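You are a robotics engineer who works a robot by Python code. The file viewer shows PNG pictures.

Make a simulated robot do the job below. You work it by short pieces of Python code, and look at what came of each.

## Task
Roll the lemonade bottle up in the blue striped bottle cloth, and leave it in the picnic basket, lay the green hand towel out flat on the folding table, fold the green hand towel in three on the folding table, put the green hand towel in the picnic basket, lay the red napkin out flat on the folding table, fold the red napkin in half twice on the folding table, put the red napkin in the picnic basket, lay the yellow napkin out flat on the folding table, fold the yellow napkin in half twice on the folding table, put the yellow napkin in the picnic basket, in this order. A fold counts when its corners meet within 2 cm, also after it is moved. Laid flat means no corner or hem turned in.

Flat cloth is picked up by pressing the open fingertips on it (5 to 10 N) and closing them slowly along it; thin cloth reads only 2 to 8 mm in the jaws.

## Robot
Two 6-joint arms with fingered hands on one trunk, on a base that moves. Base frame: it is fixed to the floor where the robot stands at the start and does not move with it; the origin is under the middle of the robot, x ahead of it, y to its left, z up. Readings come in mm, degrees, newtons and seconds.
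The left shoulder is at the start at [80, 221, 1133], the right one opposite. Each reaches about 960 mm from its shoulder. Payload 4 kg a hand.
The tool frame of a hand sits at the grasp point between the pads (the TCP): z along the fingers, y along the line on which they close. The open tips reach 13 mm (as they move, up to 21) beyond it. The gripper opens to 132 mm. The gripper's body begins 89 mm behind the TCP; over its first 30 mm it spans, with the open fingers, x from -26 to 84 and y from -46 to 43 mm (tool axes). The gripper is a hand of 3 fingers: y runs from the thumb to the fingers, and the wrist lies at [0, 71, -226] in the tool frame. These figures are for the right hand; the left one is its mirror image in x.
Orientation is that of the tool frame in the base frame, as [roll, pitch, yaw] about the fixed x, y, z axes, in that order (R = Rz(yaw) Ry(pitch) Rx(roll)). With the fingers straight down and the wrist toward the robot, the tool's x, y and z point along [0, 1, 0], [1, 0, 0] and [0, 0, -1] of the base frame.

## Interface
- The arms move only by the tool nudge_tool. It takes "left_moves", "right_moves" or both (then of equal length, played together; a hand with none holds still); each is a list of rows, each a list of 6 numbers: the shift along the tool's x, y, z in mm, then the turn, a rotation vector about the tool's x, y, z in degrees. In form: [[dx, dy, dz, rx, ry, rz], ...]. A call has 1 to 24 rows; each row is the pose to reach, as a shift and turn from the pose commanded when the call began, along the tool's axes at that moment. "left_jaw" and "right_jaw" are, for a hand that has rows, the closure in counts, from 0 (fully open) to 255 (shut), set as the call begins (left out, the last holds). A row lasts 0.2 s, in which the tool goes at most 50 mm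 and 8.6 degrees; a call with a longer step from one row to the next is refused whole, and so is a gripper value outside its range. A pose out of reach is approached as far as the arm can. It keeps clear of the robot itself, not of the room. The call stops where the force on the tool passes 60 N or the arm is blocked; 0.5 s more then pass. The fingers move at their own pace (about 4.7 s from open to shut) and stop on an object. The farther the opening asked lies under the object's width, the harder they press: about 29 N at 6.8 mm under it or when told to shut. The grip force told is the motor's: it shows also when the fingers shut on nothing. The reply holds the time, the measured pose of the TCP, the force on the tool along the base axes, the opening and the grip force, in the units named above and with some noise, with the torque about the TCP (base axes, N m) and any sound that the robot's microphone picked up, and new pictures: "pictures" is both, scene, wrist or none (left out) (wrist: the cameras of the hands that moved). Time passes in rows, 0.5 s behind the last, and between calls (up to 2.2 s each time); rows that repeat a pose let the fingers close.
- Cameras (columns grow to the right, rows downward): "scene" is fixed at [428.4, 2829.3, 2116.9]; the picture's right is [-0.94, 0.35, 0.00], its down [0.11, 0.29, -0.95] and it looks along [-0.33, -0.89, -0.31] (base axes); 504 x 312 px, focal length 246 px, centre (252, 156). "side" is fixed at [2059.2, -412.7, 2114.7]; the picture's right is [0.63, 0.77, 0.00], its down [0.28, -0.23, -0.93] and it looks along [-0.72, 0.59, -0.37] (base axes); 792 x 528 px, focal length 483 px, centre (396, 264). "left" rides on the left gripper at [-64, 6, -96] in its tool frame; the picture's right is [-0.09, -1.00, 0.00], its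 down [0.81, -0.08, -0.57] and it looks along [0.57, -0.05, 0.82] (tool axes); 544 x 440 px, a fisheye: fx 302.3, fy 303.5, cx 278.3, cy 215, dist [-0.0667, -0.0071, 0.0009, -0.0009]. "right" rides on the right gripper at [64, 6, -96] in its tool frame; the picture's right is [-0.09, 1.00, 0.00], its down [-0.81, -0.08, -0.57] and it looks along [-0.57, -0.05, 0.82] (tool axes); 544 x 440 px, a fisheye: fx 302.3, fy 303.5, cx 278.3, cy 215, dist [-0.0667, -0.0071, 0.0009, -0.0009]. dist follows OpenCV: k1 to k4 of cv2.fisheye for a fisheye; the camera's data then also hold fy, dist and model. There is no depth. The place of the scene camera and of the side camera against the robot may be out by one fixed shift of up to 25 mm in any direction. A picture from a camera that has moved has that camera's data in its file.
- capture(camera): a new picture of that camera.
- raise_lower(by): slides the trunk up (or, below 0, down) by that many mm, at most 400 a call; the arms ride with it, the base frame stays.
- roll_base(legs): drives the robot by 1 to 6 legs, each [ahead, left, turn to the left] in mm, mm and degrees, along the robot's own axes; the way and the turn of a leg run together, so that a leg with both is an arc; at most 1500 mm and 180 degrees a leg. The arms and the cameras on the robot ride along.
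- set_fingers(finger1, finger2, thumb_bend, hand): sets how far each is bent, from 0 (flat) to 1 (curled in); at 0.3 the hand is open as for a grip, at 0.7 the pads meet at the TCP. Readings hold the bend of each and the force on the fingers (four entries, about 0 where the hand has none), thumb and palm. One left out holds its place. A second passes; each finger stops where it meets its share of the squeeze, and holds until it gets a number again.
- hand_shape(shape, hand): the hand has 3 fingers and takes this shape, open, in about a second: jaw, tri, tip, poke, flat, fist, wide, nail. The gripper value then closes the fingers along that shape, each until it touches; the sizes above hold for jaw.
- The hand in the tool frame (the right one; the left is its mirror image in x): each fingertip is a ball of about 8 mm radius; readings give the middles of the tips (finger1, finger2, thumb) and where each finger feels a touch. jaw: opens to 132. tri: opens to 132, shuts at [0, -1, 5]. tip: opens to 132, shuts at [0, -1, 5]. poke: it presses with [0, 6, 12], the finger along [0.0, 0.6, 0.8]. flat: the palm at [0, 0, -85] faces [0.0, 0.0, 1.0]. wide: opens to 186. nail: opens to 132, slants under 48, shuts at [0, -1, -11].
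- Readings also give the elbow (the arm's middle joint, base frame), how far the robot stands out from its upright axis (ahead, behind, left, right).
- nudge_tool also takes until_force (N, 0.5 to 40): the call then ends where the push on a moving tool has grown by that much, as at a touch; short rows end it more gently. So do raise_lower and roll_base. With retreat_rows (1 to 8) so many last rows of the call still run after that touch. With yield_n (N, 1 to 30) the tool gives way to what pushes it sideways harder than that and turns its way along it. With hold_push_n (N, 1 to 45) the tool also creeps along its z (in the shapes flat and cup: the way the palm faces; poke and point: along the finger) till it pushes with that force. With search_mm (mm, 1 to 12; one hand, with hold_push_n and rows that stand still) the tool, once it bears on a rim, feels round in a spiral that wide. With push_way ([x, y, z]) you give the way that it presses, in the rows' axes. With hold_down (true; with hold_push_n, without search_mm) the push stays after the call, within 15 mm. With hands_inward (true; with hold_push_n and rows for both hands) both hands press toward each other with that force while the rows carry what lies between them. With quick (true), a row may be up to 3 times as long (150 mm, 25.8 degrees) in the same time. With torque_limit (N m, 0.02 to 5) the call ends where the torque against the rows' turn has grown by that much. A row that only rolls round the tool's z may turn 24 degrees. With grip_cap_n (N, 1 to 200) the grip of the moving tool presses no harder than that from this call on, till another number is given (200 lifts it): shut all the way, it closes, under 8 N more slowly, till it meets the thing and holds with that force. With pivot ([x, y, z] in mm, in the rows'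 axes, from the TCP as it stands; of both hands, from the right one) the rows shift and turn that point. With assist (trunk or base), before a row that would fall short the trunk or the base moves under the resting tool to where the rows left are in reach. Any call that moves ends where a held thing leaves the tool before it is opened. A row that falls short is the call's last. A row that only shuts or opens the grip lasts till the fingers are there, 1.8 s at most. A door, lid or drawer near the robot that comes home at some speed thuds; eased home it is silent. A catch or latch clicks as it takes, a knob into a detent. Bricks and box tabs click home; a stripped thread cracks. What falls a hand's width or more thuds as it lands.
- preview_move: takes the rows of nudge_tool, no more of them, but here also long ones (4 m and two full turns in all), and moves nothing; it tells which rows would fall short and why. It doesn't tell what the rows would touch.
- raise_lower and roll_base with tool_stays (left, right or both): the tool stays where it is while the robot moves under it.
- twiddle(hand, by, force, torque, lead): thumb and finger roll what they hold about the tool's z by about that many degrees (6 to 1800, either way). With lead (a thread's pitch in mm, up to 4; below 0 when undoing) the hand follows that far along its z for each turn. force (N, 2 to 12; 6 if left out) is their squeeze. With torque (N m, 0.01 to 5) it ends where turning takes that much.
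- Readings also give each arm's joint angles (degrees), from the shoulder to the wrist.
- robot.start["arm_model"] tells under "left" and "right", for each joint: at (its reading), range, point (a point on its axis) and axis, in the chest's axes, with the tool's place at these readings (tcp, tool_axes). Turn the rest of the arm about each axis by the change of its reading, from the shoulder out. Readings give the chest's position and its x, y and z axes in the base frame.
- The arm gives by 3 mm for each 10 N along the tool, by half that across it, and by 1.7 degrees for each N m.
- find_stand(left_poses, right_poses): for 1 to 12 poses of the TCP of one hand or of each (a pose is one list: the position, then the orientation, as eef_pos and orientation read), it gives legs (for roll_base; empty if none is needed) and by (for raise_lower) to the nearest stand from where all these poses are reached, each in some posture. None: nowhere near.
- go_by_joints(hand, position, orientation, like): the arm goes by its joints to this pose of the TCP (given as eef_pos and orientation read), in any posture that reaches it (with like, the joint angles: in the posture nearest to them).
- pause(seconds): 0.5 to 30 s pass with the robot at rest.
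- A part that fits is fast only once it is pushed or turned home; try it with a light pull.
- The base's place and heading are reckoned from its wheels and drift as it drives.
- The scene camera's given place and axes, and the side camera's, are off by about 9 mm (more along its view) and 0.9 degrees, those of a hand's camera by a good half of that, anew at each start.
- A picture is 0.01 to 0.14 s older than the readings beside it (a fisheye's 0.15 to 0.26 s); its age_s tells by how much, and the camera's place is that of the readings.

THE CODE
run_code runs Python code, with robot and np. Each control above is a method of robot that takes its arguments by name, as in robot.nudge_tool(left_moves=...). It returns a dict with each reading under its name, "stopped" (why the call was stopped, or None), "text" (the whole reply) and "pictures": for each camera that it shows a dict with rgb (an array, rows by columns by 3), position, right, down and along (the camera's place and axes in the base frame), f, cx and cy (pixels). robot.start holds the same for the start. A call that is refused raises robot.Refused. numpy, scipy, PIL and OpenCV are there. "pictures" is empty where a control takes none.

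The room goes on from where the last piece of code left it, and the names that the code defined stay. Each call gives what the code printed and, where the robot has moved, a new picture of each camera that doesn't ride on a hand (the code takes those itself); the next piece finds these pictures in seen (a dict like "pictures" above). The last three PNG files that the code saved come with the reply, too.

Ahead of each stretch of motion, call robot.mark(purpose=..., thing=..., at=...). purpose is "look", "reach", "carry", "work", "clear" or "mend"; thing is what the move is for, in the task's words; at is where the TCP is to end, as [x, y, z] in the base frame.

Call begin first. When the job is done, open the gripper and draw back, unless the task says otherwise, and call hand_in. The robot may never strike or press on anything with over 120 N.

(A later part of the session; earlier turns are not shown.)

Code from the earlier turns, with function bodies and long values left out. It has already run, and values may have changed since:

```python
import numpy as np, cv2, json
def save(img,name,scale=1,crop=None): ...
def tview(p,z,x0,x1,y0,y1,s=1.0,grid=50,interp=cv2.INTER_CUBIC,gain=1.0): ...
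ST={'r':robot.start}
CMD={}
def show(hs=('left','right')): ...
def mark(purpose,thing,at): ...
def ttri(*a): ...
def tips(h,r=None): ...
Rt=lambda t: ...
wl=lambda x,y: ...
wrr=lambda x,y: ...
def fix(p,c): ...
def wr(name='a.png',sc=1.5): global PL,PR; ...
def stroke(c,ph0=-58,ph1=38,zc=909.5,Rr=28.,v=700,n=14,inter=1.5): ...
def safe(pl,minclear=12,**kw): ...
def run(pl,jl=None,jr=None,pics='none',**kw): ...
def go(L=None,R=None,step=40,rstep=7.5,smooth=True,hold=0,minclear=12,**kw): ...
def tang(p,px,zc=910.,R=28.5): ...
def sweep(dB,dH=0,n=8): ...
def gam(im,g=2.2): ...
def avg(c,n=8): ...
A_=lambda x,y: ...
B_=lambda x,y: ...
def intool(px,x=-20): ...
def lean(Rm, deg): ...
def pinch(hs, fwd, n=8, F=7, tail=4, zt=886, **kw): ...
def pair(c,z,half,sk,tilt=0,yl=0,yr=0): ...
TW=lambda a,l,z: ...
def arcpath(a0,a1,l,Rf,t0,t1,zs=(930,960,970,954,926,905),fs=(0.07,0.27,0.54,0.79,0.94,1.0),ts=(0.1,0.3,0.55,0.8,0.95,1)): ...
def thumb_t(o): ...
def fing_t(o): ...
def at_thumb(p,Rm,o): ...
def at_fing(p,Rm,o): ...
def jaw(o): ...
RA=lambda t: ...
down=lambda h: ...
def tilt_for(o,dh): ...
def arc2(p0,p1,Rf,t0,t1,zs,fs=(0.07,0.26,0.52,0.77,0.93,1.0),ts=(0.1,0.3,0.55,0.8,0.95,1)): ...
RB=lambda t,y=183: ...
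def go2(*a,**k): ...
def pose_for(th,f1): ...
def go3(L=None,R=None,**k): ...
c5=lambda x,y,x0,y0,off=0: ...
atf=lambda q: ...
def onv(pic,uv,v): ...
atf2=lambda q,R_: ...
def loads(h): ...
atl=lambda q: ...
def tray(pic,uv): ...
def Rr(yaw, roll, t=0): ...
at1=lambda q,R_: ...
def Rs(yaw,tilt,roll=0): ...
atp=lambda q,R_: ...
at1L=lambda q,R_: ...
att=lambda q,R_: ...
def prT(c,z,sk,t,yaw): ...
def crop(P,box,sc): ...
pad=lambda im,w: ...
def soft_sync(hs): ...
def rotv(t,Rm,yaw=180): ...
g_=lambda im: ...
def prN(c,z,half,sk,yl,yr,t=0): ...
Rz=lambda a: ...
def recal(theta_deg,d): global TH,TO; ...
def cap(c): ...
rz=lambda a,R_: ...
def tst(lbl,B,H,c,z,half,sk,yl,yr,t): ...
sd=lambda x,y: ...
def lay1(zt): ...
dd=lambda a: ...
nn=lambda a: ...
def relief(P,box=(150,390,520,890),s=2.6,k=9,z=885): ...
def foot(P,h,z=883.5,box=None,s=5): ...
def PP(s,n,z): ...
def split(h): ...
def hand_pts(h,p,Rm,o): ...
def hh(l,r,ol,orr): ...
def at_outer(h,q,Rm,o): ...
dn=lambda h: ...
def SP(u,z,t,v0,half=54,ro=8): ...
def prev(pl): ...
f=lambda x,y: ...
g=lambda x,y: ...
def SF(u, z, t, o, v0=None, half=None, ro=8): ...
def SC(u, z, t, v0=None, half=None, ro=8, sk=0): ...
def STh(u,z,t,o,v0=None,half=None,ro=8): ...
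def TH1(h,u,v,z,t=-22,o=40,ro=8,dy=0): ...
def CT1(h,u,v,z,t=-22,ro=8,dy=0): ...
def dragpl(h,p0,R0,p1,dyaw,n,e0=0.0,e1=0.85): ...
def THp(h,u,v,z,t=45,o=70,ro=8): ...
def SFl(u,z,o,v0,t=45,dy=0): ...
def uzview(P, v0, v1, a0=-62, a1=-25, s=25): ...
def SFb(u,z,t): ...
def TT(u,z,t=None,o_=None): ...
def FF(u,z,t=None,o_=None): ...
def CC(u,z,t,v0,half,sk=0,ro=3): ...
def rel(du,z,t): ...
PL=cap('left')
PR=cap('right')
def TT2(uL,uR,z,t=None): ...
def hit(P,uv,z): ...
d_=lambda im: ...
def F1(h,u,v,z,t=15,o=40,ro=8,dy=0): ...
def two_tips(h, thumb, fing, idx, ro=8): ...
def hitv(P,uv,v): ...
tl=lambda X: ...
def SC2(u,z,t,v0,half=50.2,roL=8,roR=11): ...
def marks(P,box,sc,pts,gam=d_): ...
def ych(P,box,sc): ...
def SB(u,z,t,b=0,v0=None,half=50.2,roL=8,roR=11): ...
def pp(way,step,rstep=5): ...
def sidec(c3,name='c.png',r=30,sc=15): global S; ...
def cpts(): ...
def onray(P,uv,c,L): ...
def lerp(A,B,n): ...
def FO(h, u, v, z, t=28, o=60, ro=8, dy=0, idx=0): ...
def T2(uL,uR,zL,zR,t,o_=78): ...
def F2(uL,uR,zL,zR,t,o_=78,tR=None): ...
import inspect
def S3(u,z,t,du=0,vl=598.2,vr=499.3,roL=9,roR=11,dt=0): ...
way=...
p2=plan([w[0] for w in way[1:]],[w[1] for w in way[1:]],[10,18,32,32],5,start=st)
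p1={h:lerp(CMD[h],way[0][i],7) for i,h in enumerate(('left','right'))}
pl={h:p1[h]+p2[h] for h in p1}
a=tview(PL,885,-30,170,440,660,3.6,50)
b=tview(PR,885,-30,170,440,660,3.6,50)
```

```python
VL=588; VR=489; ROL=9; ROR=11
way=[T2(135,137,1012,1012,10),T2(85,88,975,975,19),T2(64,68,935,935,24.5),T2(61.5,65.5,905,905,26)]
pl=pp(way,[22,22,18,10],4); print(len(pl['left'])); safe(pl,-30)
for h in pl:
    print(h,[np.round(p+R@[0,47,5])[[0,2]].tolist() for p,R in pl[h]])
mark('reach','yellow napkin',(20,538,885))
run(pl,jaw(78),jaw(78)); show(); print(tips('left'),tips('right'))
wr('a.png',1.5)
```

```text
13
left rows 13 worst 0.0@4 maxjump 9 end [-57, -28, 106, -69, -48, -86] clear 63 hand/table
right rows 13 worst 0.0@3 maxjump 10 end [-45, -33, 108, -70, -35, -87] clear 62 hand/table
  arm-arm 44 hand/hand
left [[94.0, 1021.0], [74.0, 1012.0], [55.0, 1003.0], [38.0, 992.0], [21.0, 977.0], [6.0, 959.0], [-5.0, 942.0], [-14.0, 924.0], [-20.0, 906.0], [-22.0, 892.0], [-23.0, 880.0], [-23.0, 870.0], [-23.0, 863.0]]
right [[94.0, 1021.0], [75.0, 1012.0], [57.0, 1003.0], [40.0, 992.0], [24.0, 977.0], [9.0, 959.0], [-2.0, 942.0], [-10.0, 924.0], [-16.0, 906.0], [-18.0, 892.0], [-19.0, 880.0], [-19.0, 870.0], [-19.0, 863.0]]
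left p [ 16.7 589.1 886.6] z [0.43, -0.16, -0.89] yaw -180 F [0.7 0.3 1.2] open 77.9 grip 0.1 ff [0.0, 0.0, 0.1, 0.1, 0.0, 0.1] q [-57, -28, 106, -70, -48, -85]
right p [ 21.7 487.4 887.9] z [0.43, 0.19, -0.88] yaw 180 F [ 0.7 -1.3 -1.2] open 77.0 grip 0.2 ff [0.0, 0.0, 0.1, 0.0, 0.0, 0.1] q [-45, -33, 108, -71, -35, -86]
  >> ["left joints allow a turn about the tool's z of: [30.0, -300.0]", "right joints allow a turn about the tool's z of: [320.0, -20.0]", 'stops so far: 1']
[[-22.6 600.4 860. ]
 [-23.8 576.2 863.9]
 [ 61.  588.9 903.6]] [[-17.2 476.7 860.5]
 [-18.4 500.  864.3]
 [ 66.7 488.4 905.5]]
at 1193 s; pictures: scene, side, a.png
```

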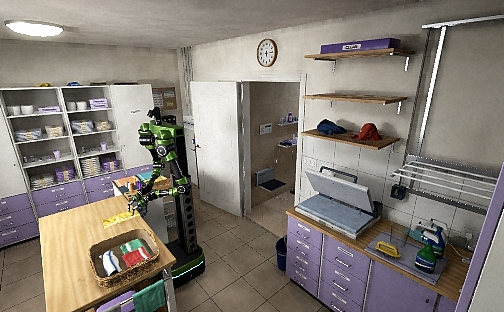

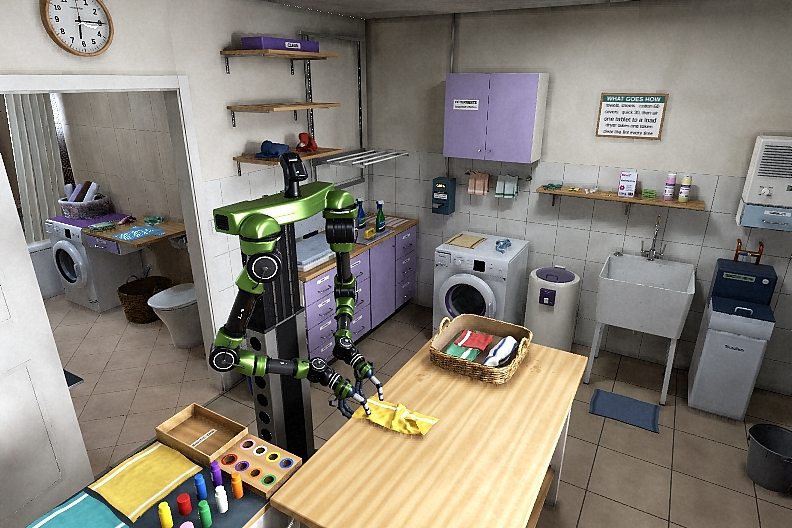

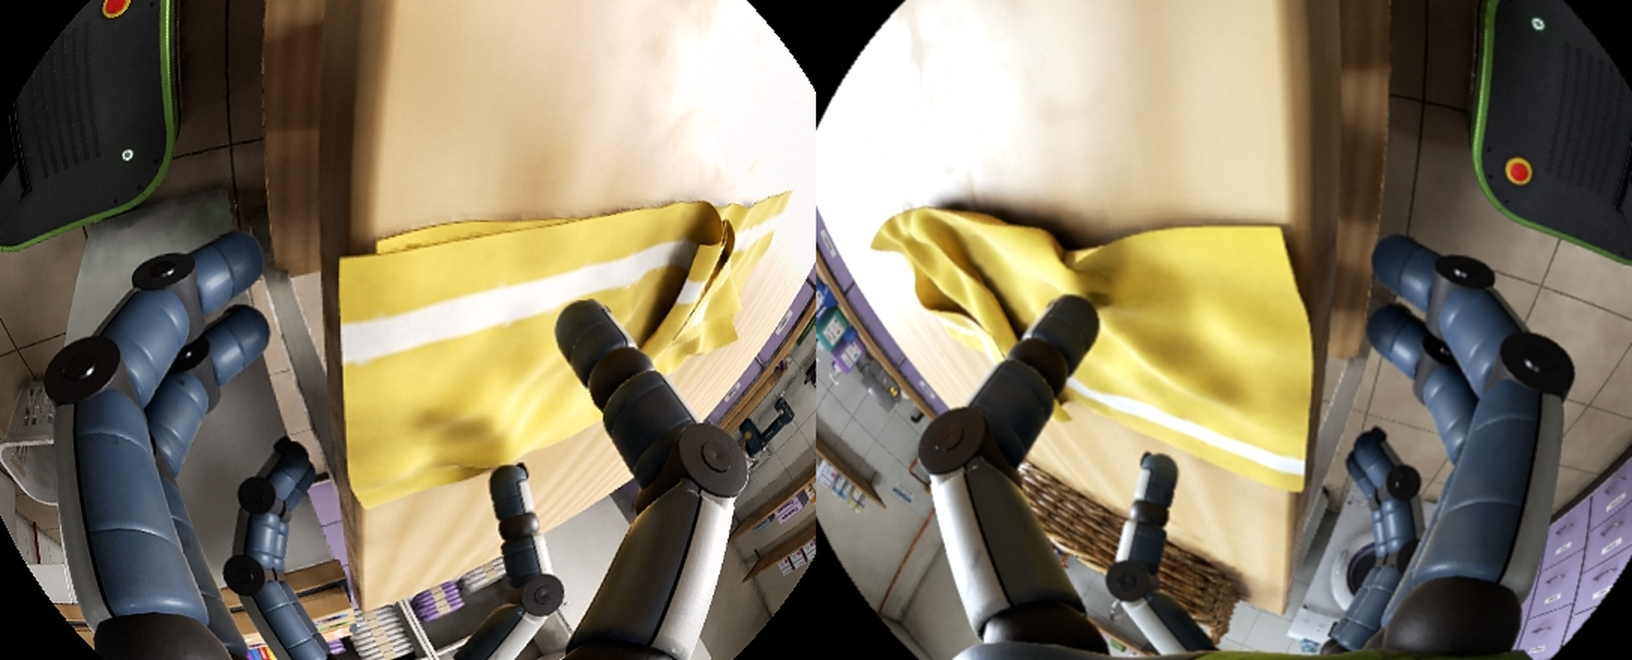

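```python
print(hit(PL,f(377,240),883),hit(PL,f(340,257),886),hit(PR,g(1282,227),886))
F0={h:np.array(ST['r'][h+'_contact_force']) for h in('left','right')}
way=[T2(61.5,65.5,897,896,26.5),T2(61.5,65.5,892.5,891.5,27),T2(61.5,65.5,890,889,27),T2(61.5,65.5,890,889,27)]
pl={'left':[w[0] for w in way],'right':[w[1] for w in way]}
mark('work','yellow napkin',(-15,538,850))
run(pl); show(); print(tips('left'),tips('right'))
wr('a.png',1.5)
```

```text
[  7.1 612.5 883. ] [ -2.3 612.1 886. ] [  7.4 456.9 886. ]
left p [ 17.4 588.3 871.3] z [0.45, -0.16, -0.88] yaw -180 F [0.9 0.8 1.5] open 78.0 grip 0.1 ff [0.1, 0.0, 0.0, 0.0, 0.1, 0.0] q [-57, -27, 102, -73, -48, -81]
right p [ 22.5 488.1 871.7] z [0.45, 0.19, -0.87] yaw 180 F [ 0.1 -1.   0.2] open 77.2 grip 0.1 ff [0.1, 0.1, 0.1, 0.0, 0.0, 0.0] q [-46, -32, 104, -76, -34, -80]
  >> ["left joints allow a turn about the tool's z of: [30.0, -300.0]", "right joints allow a turn about the tool's z of: [320.0, -20.0]", 'stops so far: 1']
[[-21.4 599.6 844.1]
 [-22.7 575.4 847.9]
 [ 61.5 588.1 889. ]] [[-15.9 477.4 843.7]
 [-17.2 500.6 847.5]
 [ 67.3 489.1 890. ]]
at 1194 s; pictures: scene, side, a.png
```

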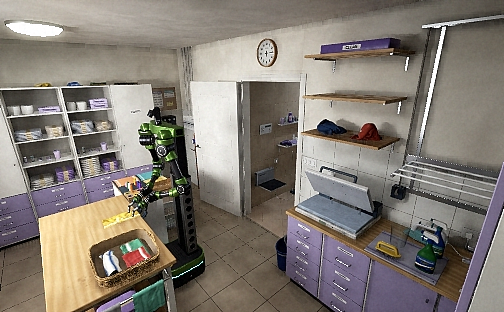

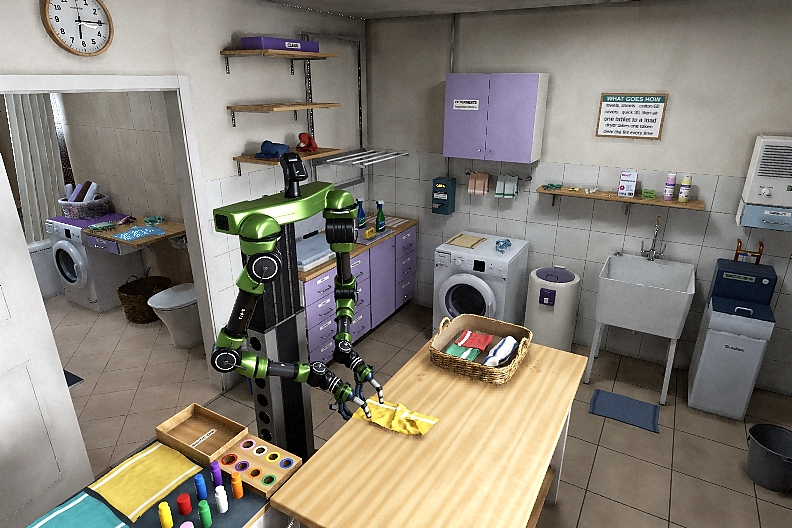

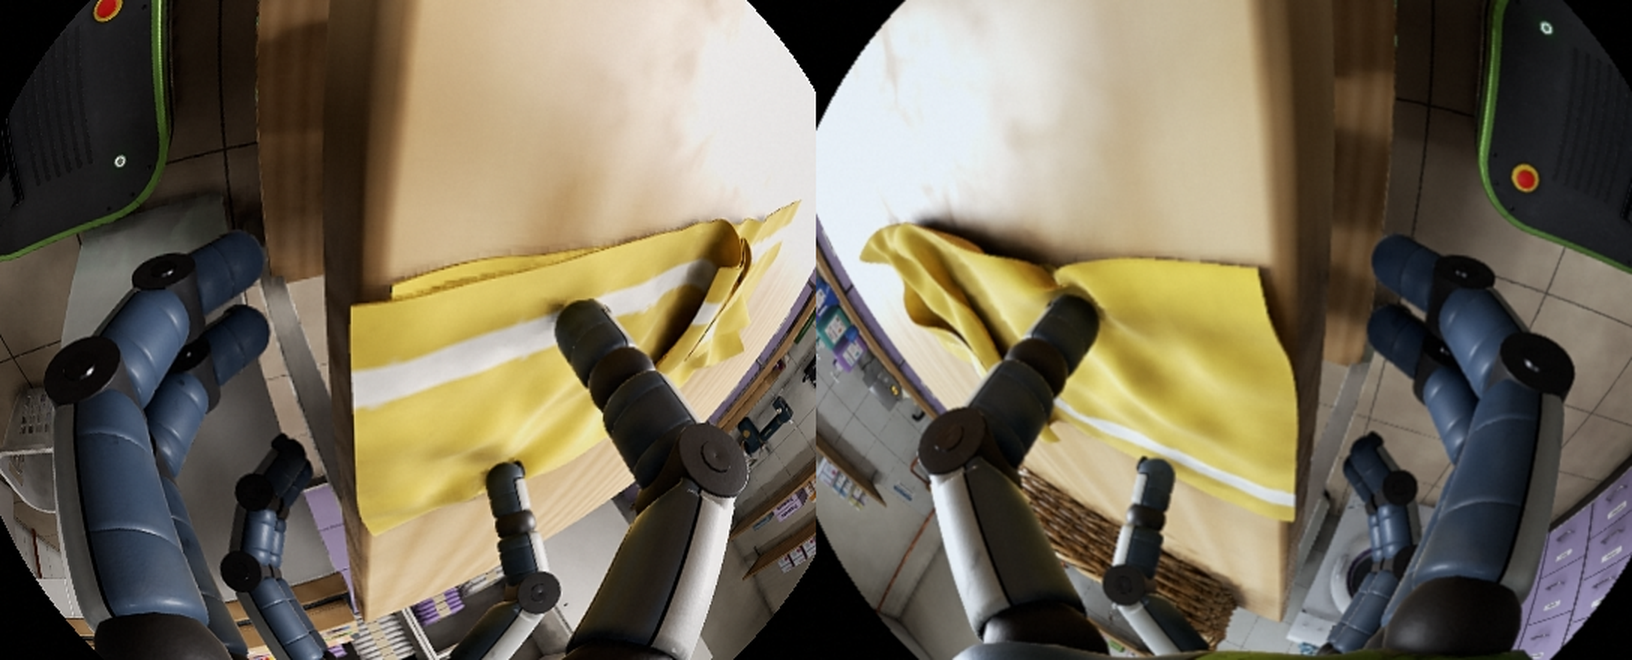

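```python
way=[T2(61.5,65.5,888.4,888.0,27),T2(59.5,63,888.2,887.9,30),T2(57,60,888.2,887.9,34),T2(53,56,888.2,887.9,39),T2(49,51.5,888.2,887.9,44),T2(44,46,888.2,887.9,49)]
pl=pp(way,4,2.5); print(len(pl['left'])); safe(pl,-30)
run(pl); show(); print(tips('left'),tips('right'))
wr('a.png',1.5)
```

```text
10
left rows 10 worst 0.0@5 maxjump 4 end [-75, -23, 82, -101, -71, -52] clear 37 hand/table
right rows 10 worst 0.0@1 maxjump 6 end [-67, -29, 85, -108, -64, -45] clear 34 hand/table
  arm-arm 44 hand/hand
left p [ 10.  588.6 855. ] z [0.75, -0.16, -0.64] yaw -180 F [2.4 0.3 5.9] open 78.6 grip 0.0 ff [0.0, 0.0, 0.0, 0.0, 0.0, 0.1] q [-75, -23, 82, -102, -72, -51]
right p [ 13.2 488.5 855.4] z [0.75, 0.19, -0.64] yaw -180 F [ 2.  -1.5  2.3] open 77.3 grip 0.0 ff [0.0, 0.0, 0.0, 0.0, 0.0, 0.0] q [-67, -29, 85, -108, -64, -45]
  >> ["left joints allow a turn about the tool's z of: [60.0, -260.0]", "right joints allow a turn about the tool's z of: [290.0, -40.0]", 'stops so far: 1']
[[-15.4 599.8 815. ]
 [-18.1 575.6 818.1]
 [ 45.1 587.3 890.2]] [[-11.7 477.6 814.9]
 [-14.3 500.9 817.8]
 [ 47.5 489.6 889.4]]
at 1197 s; pictures: scene, side, a.png
```

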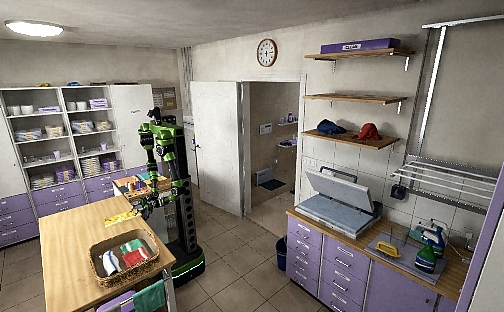

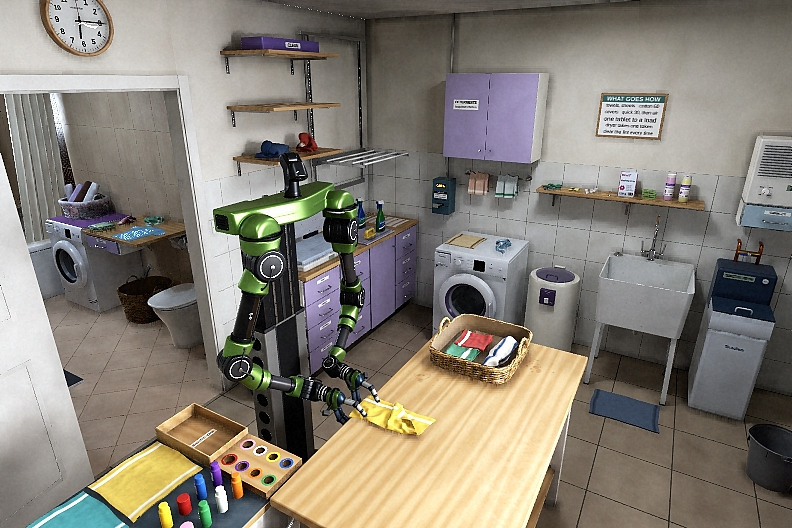

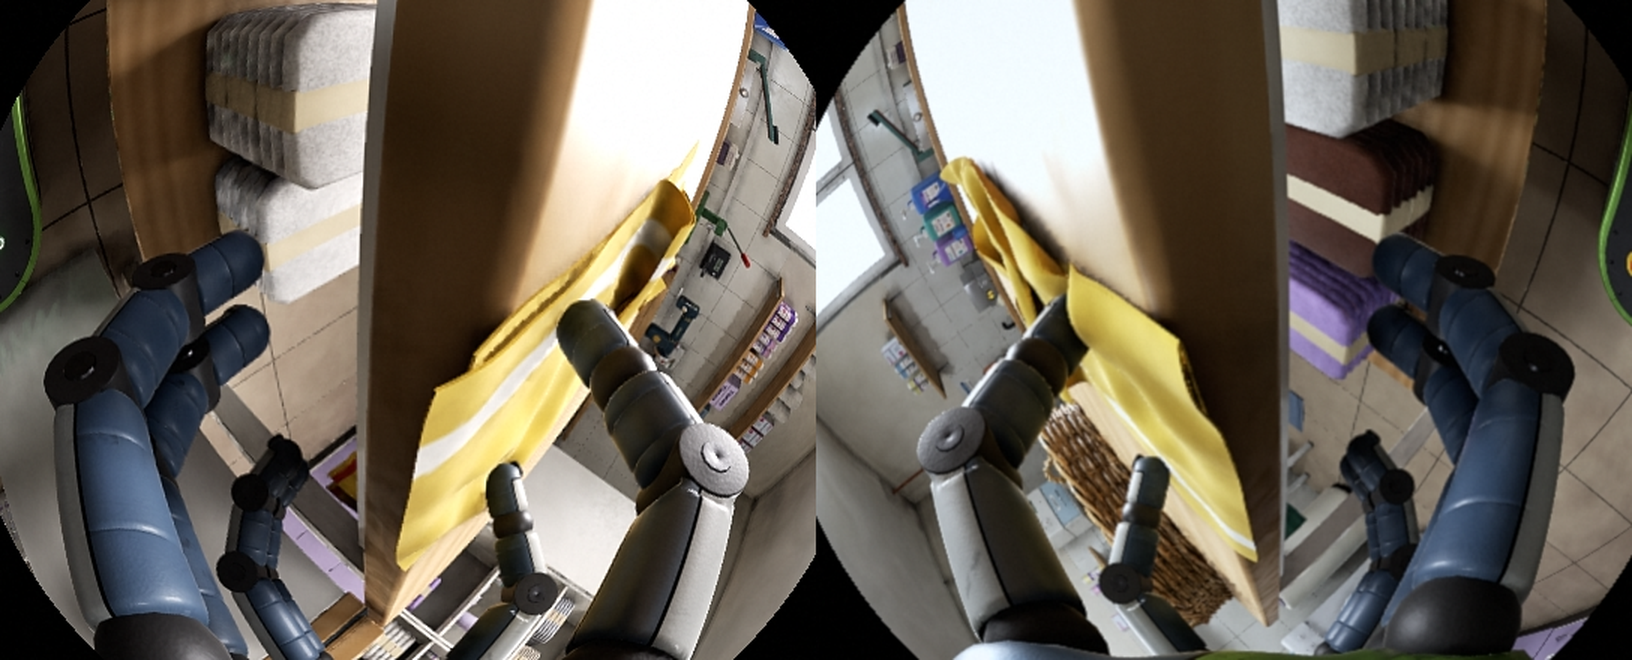

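```python
way=[T2(37,38.5,888.5,888,53),T2(29,30,888.6,888.1,56),T2(20,20.5,888.7,888.2,58),T2(13,13,888.7,888.2,58),T2(10,9.5,888.7,888.2,58)]
pl=pp(way,4.5,2.5); print(len(pl['left'])); safe(pl,-30)
run(pl); show(); print(tips('left'),tips('right'))
wr('a.png',1.5); sidec((20,540,880),'c.png',r=35,sc=12)
```

```text
8
left rows 8 worst 0.0@2 maxjump 3 end [-89, -20, 72, -101, -89, -47] clear 39 hand/table
right rows 8 worst 0.0@1 maxjump 4 end [-88, -25, 74, -103, -88, -42] clear 37 hand/table
  arm-arm 44 hand/hand
left p [-18.5 588.7 850.9] z [0.84, -0.16, -0.52] yaw -179 F [1.9 0.  4.8] open 78.4 grip 0.1 ff [0.0, 0.0, 0.1, 0.1, 0.0, 0.0] q [-90, -20, 71, -101, -90, -46]
right p [-18.3 488.3 850.7] z [0.84, 0.19, -0.51] yaw 180 F [ 1.8 -1.1  1.4] open 79.3 grip 0.1 ff [0.1, 0.1, 0.0, 0.0, 0.0, 0.0] q [-89, -25, 74, -103, -89, -42]
  >> ["left joints allow a turn about the tool's z of: [120.0, -360.0]", "right joints allow a turn about the tool's z of: [260.0, -60.0]", 'stops so far: 1']
[[-37.4 599.9 807.4]
 [-40.4 575.6 810. ]
 [ 11.1 588.3 889.5]] [[-36.5 477.5 806.8]
 [-39.5 500.8 809.3]
 [ 10.8 488.4 889.7]]
at 1200 s; pictures: scene, side, a.png, c.png
```

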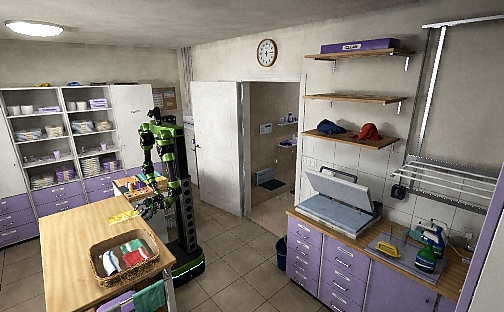

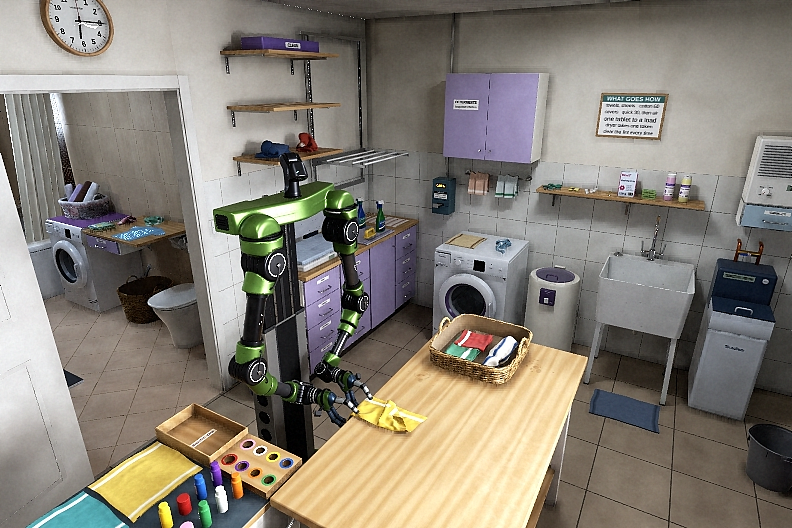

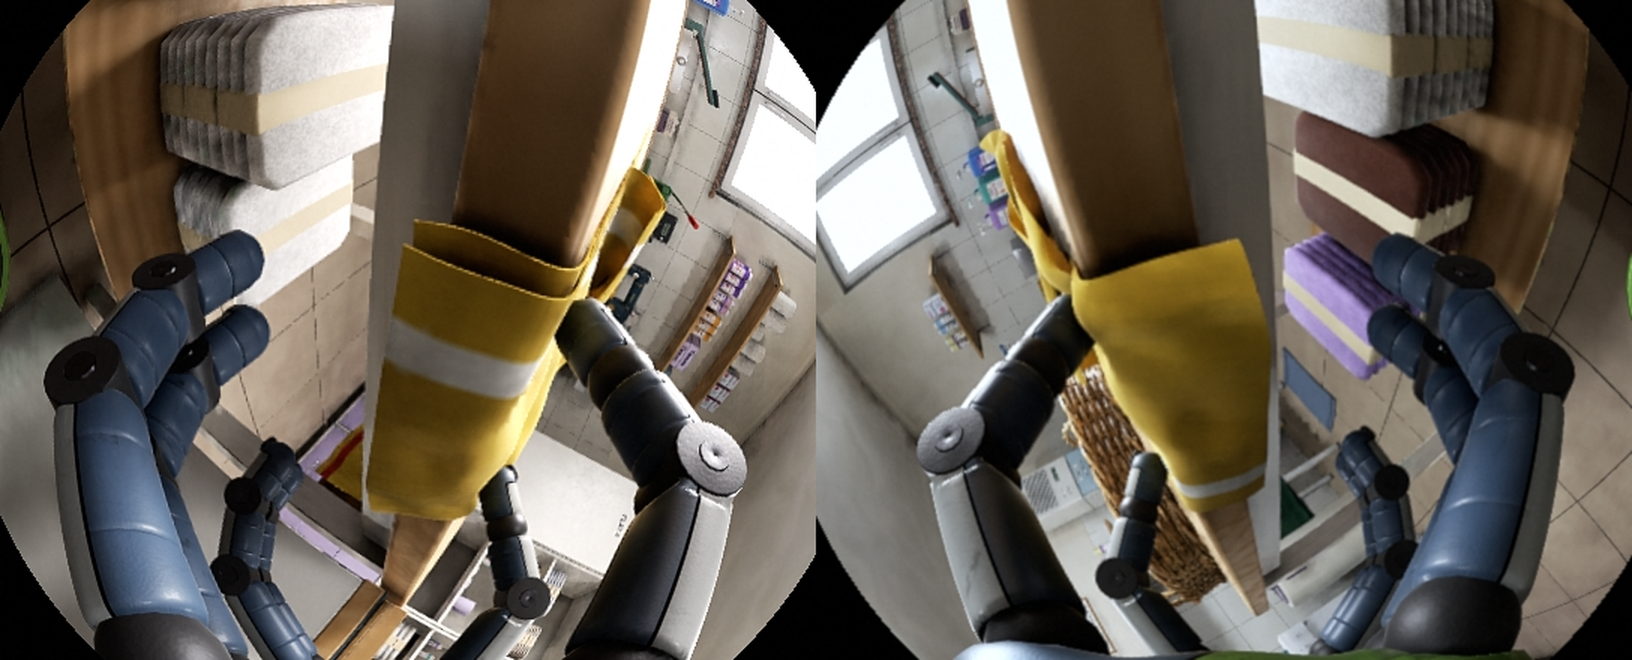

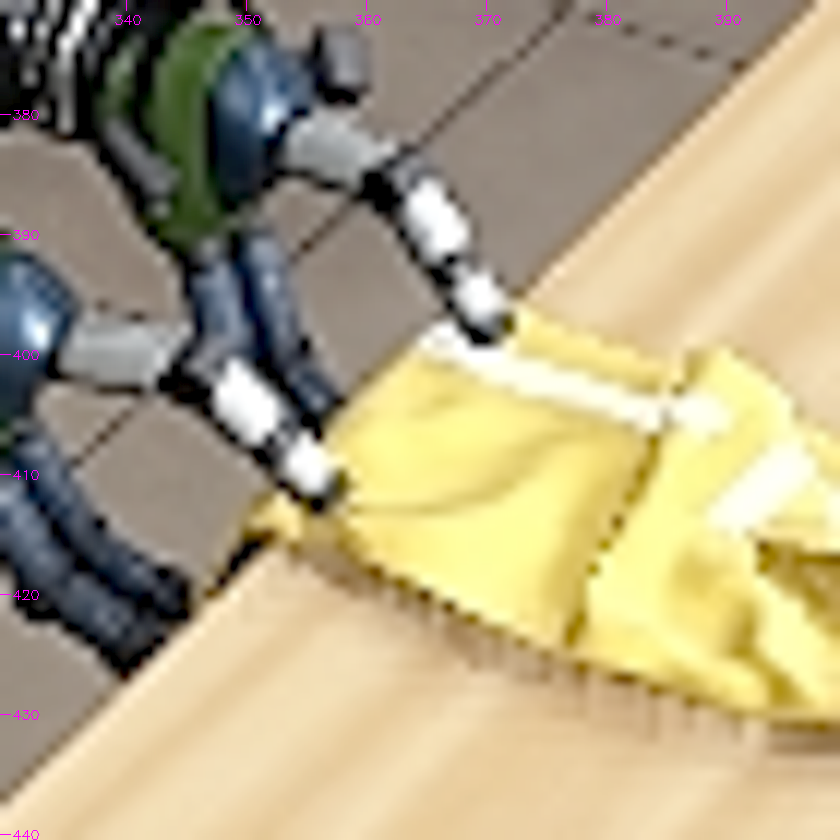

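```python
for v in (608,612,616): print(v,hitv(PL,f(414,219),v),hitv(PL,f(403,243),v))
for v in (452,457,462): print(v,hitv(PR,g(1239,238),v))
print('fold corner tri',ttri((PL,f(368,513)),(PR,g(1239,238))))
print('hem top tri',ttri((PL,f(403,243)),(PR,g(1262,492))))
save(np.hstack([crop(PL,(230,280,350,380),7),crop(PR,(200,270,320,370),7)]),'b.png')
```

```text
608 [ -6.3 608.  840.8] [-17.3 608.  844.8]
612 [-12.1 612.  844. ] [-22.3 612.  847.8]
616 [-17.9 616.  847.2] [-27.4 616.  850.7]
452 [-34.1 452.  854.9]
457 [-28.1 457.  851.5]
462 [-22.1 462.  848.2]
fold corner tri (array([-24.7, 460.5, 847.9]), array([1.5, 1.5]))
hem top tri (array([-21.3, 611.4, 847.9]), array([0.7, 0.7]))
at 1200 s; pictures: b.png
```

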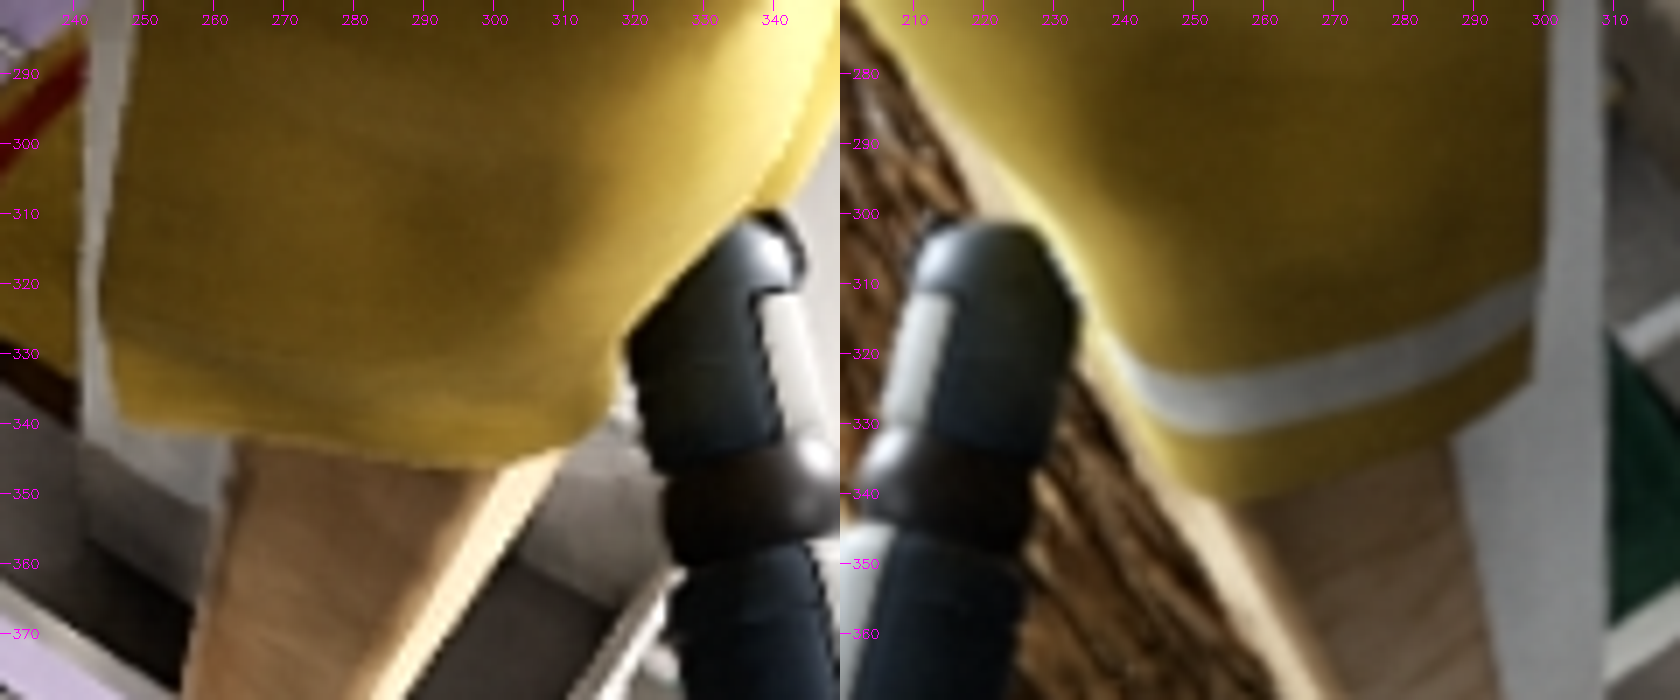

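```python
import linecache
VL=587.5; VR=488.5
A=[F2(-33,-33,817,817,58),F2(-15,-15,818.5,818.5,58),F2(5,5,821,821,58)]
mark('reach','yellow napkin',(-29,538,886))
pl=pp(A,[6,10,10]); run(safe(pl,-30))
rows=[F2(u,u,z,z-0.7,t,o_) for u,z,t,o_ in[(6,828,58,74),(6,834,58,69),(5,838,58,63),(-3,839,58,58),(-11.5,840.5,58,52),(-13.5,847,58,47),(-16.5,854,57,46),(-20,861,56,46),(-24,868,55,46),(-27,874,54,46),(-31,878,53,46)]]
pl={'left':[r[0] for r in rows],'right':[r[1] for r in rows]}
try: run(safe(pl,-30),jl=jaw(46),jr=jaw(46))
except RuntimeError as e: print(e)
show(); print(tips('left'),tips('right'))
wr('a.png',1.5)
```

```text
left rows 6 worst 0.0@2 maxjump 4 end [-74, -20, 75, -111, -76, -46] clear 30 hand/table
right rows 6 worst 0.0@4 maxjump 5 end [-66, -26, 78, -118, -71, -39] clear 29 hand/table
  arm-arm 45 hand/hand
left rows 11 worst 0.0@4 maxjump 4 end [-86, -27, 92, -97, -82, -58] clear 33 hand/table
right rows 11 worst 0.0@9 maxjump 5 end [-84, -33, 94, -100, -79, -53] clear 32 hand/table
  arm-arm 45 hand/hand
STOPPED stopped in row 11 (right hand): the held thing left the tool; the commanded pose is now the measured one
left p [-13.3 588.7 900.3] z [0.8, -0.16, -0.58] yaw -179 F [1.3 0.6 1.1] open 45.5 grip 0.1 ff [0.1, 0.0, 0.0, 0.0, 0.1, 0.0] q [-86, -26, 89, -99, -83, -56]
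right p [-12.3 487.7 900.3] z [0.8, 0.19, -0.57] yaw -180 F [ 0.9 -1.3 -2.1] open 46.2 grip 0.1 ff [0.0, 0.0, 0.1, 0.0, 0.0, 0.0] q [-84, -32, 92, -102, -80, -52]
  >> ["left joints allow a turn about the tool's z of: [130.0, -360.0]", "right joints allow a turn about the tool's z of: [270.0, -50.0]", 'stops so far: 1', 'stopped in row 11 (right hand): the held thing left the tool; the commanded pose is now the measured one']
call ended early
STOPPED stopped in row 11 (right hand): the held thing left the tool; the commanded pose is now the measured one
left p [-13.3 588.7 900.3] z [0.8, -0.16, -0.58] yaw -179 F [1.3 0.6 1.1] open 45.5 grip 0.1 ff [0.1, 0.0, 0.0, 0.0, 0.1, 0.0] q [-86, -26, 89, -99, -83, -56]
right p [-12.3 487.7 900.3] z [0.8, 0.19, -0.57] yaw -180 F [ 0.9 -1.3 -2.1] open 46.2 grip 0.1 ff [0.0, 0.0, 0.1, 0.0, 0.0, 0.0] q [-84, -32, 92, -102, -80, -52]
  >> ["left joints allow a turn about the tool's z of: [130.0, -360.0]", "right joints allow a turn about the tool's z of: [270.0, -50.0]", 'stops so far: 1', 'stopped in row 11 (right hand): the held thing left the tool; the commanded pose is now the measured one']
[[-25.9 600.4 871.3]
 [-28.3 576.5 874. ]
 [  8.9 587.4 923.5]] [[-24.1 476.4 870.6]
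 [-27.5 500.2 874.4]
 [  9.9 487.5 923.8]]
at 1205 s; pictures: scene, side, a.png
```

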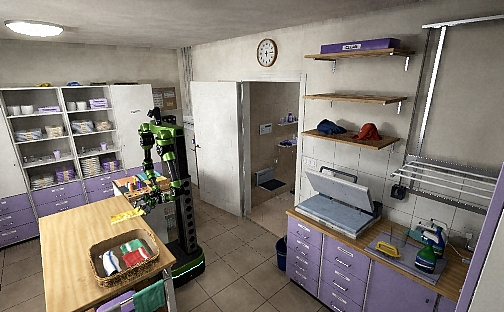

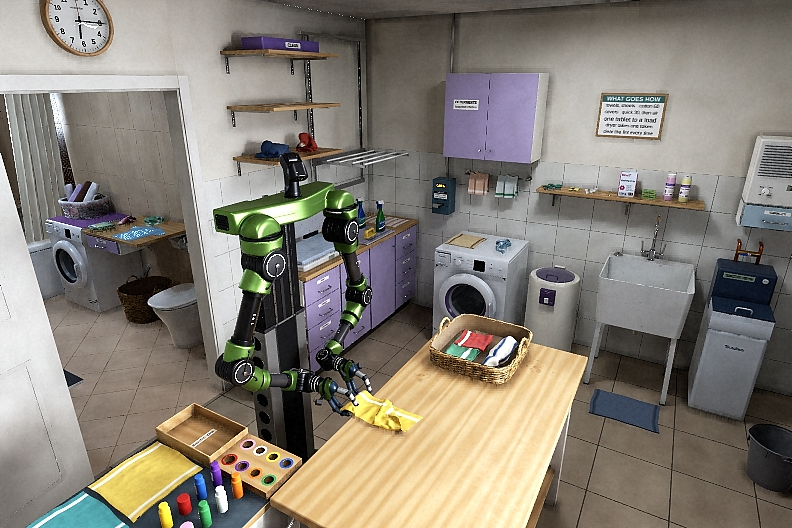

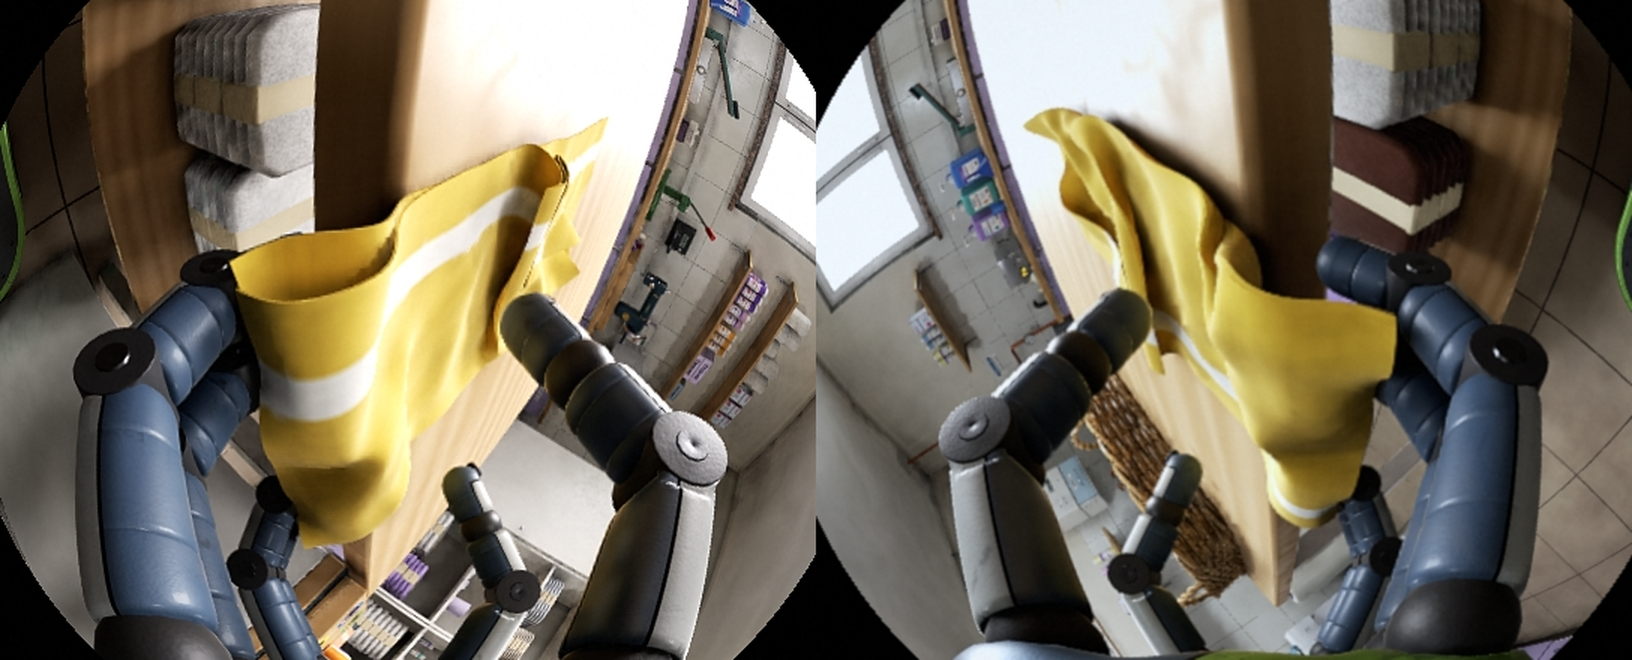

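```python
print('fold corner',ttri((PL,f(301,545)),(PR,g(1395,313))))
print('hem',ttri((PL,f(232,263)),(PR,g(1335,515))),ttri((PL,f(238,290)),(PR,g(1335,515))))
save(np.hstack([crop(PL,(130,130,290,290),5),crop(PR,(250,130,410,290),5)]),'a.png')
save(np.hstack([crop(PL,(150,290,290,380),5.7),crop(PR,(260,280,400,370),5.7)]),'b.png')
sidec((0,540,885),'c.png',r=30,sc=14)
```

```text
fold corner (array([-54.7, 464.2, 886.4]), array([2., 2.]))
hem (array([-48.3, 613.5, 878.1]), array([0.8, 0.8])) (array([-49.2, 607.9, 879.9]), array([0.6, 0.6]))
Traceback (most recent call last):
  File "code513", line 4, in <module>
    save(np.hstack([crop(PL,(150,290,290,380),5.7),crop(PR,(260,280,400,370),5.7)]),'b.png')
                    ~~~~^^^^^^^^^^^^^^^^^^^^^^^^^^
  File "code218", line 3, in crop
    im=np.array(Image.fromarray(P['rgb']).crop(box).resize(((box[2]-box[0])*sc,(box[3]-box[1])*sc),Image.BICUBIC))
                ~~~~~~~~~~~~~~~~~~~~~~~~~~~~~~~~~~~~~~~~~~^^^^^^^^^^^^^^^^^^^^^^^^^^^^^^^^^^^^^^^^^^^^^^^^^^^^^^^
TypeError: 'float' object cannot be interpreted as an integer
at 1205 s; pictures: a.png
```

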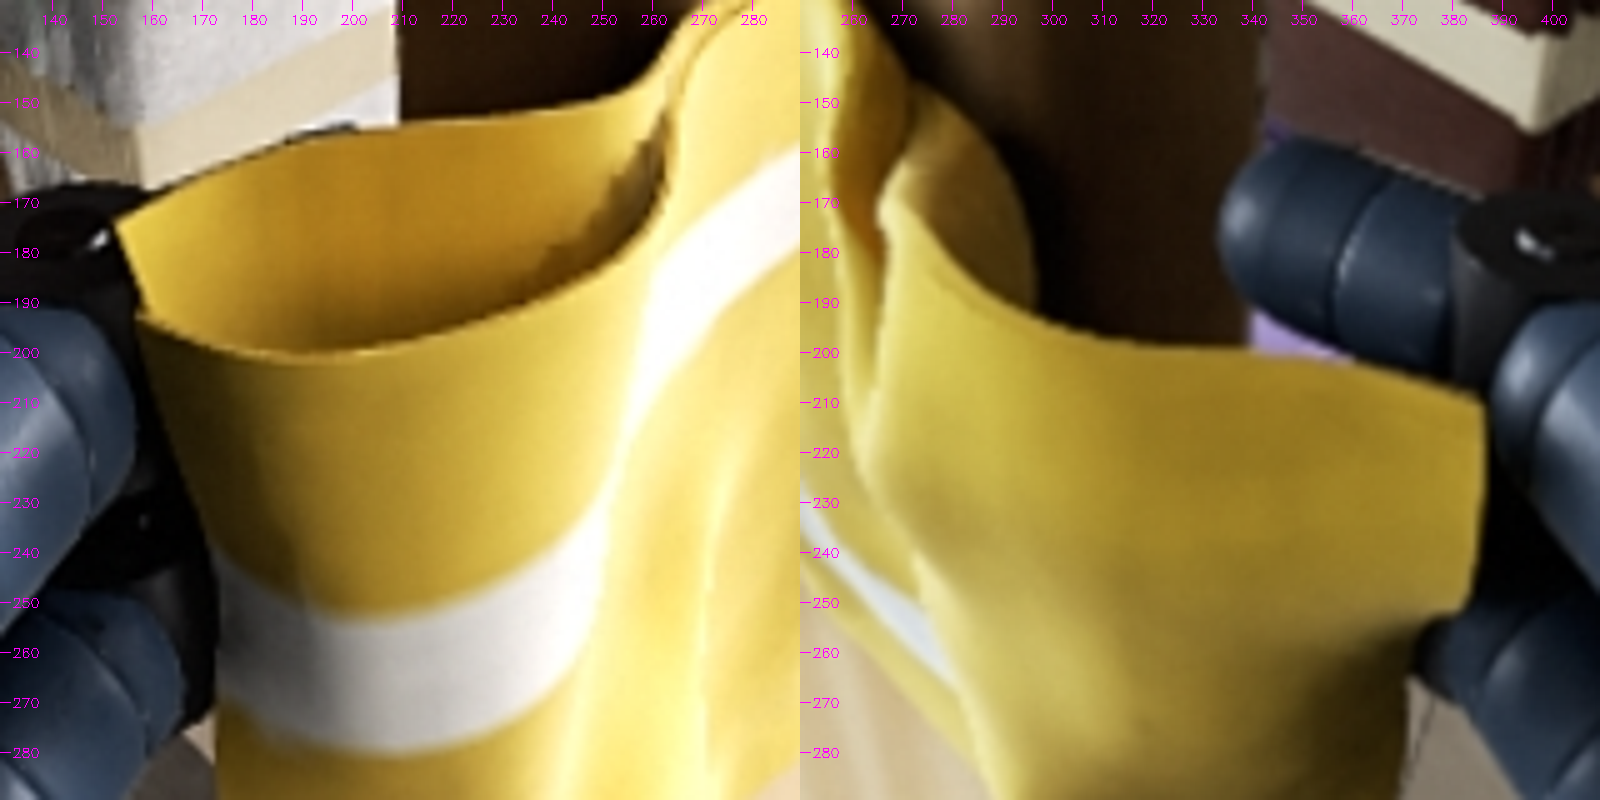

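```python
A=[F2(-33,-35.5,878,877.5,53,46)]
run(safe(pp(A,4.5),-30))
n=8; rows=[]
for i in range(n+4):
    s=min(1,(i+1)/n); rows.append(F2(-33,-35.5,878+3*s,877.5+3*s,53-8*s,max(-5,46-5.7*(i+1)+2)))
pl={'left':[r[0] for r in rows],'right':[r[1] for r in rows]}
try: run(safe(pl,-30),jl=255,jr=255)
except RuntimeError as e: print(e)
show(); print(cpts())
wr('a.png',1.5); sidec((0,540,885),'c.png',r=30,sc=14)
```

```text
left rows 3 worst 0.0@1 maxjump 1 end [-87, -27, 92, -97, -83, -59] clear 86 hand/table
right rows 3 worst 0.0@1 maxjump 1 end [-87, -33, 94, -99, -81, -53] clear 85 hand/table
  arm-arm 45 hand/hand
left rows 12 worst 0.0@5 maxjump 1 end [-88, -28, 95, -89, -80, -61] clear 90 hand/table
right rows 12 worst 0.0@9 maxjump 1 end [-87, -34, 97, -91, -78, -55] clear 91 hand/table
  arm-arm 45 hand/hand
left p [-33.2 588.2 888.6] z [0.7, -0.16, -0.7] yaw -180 F [ 1.6 -0.6  1.7] open 0.0 grip 14.1 ff [0.0, 0.0, 0.0, 0.0, 0.0, 0.0] q [-88, -28, 95, -89, -80, -61]
right p [-35.8 487.6 888.1] z [0.69, 0.19, -0.7] yaw 180 F [ 1.1 -1.  -2.3] open 0.0 grip 13.9 ff [0.1, 0.0, 0.0, 0.1, 0.0, 0.0] q [-88, -34, 97, -91, -79, -56]
  >> ["left joints allow a turn about the tool's z of: [70.0, -270.0]", "right joints allow a turn about the tool's z of: [280.0, -50.0]", 'stops so far: 1']
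[array([-29.7, 587.5, 885.1]), array([-32.4, 488.5, 884.6])]
at 1209 s; pictures: scene, side, a.png, c.png
```

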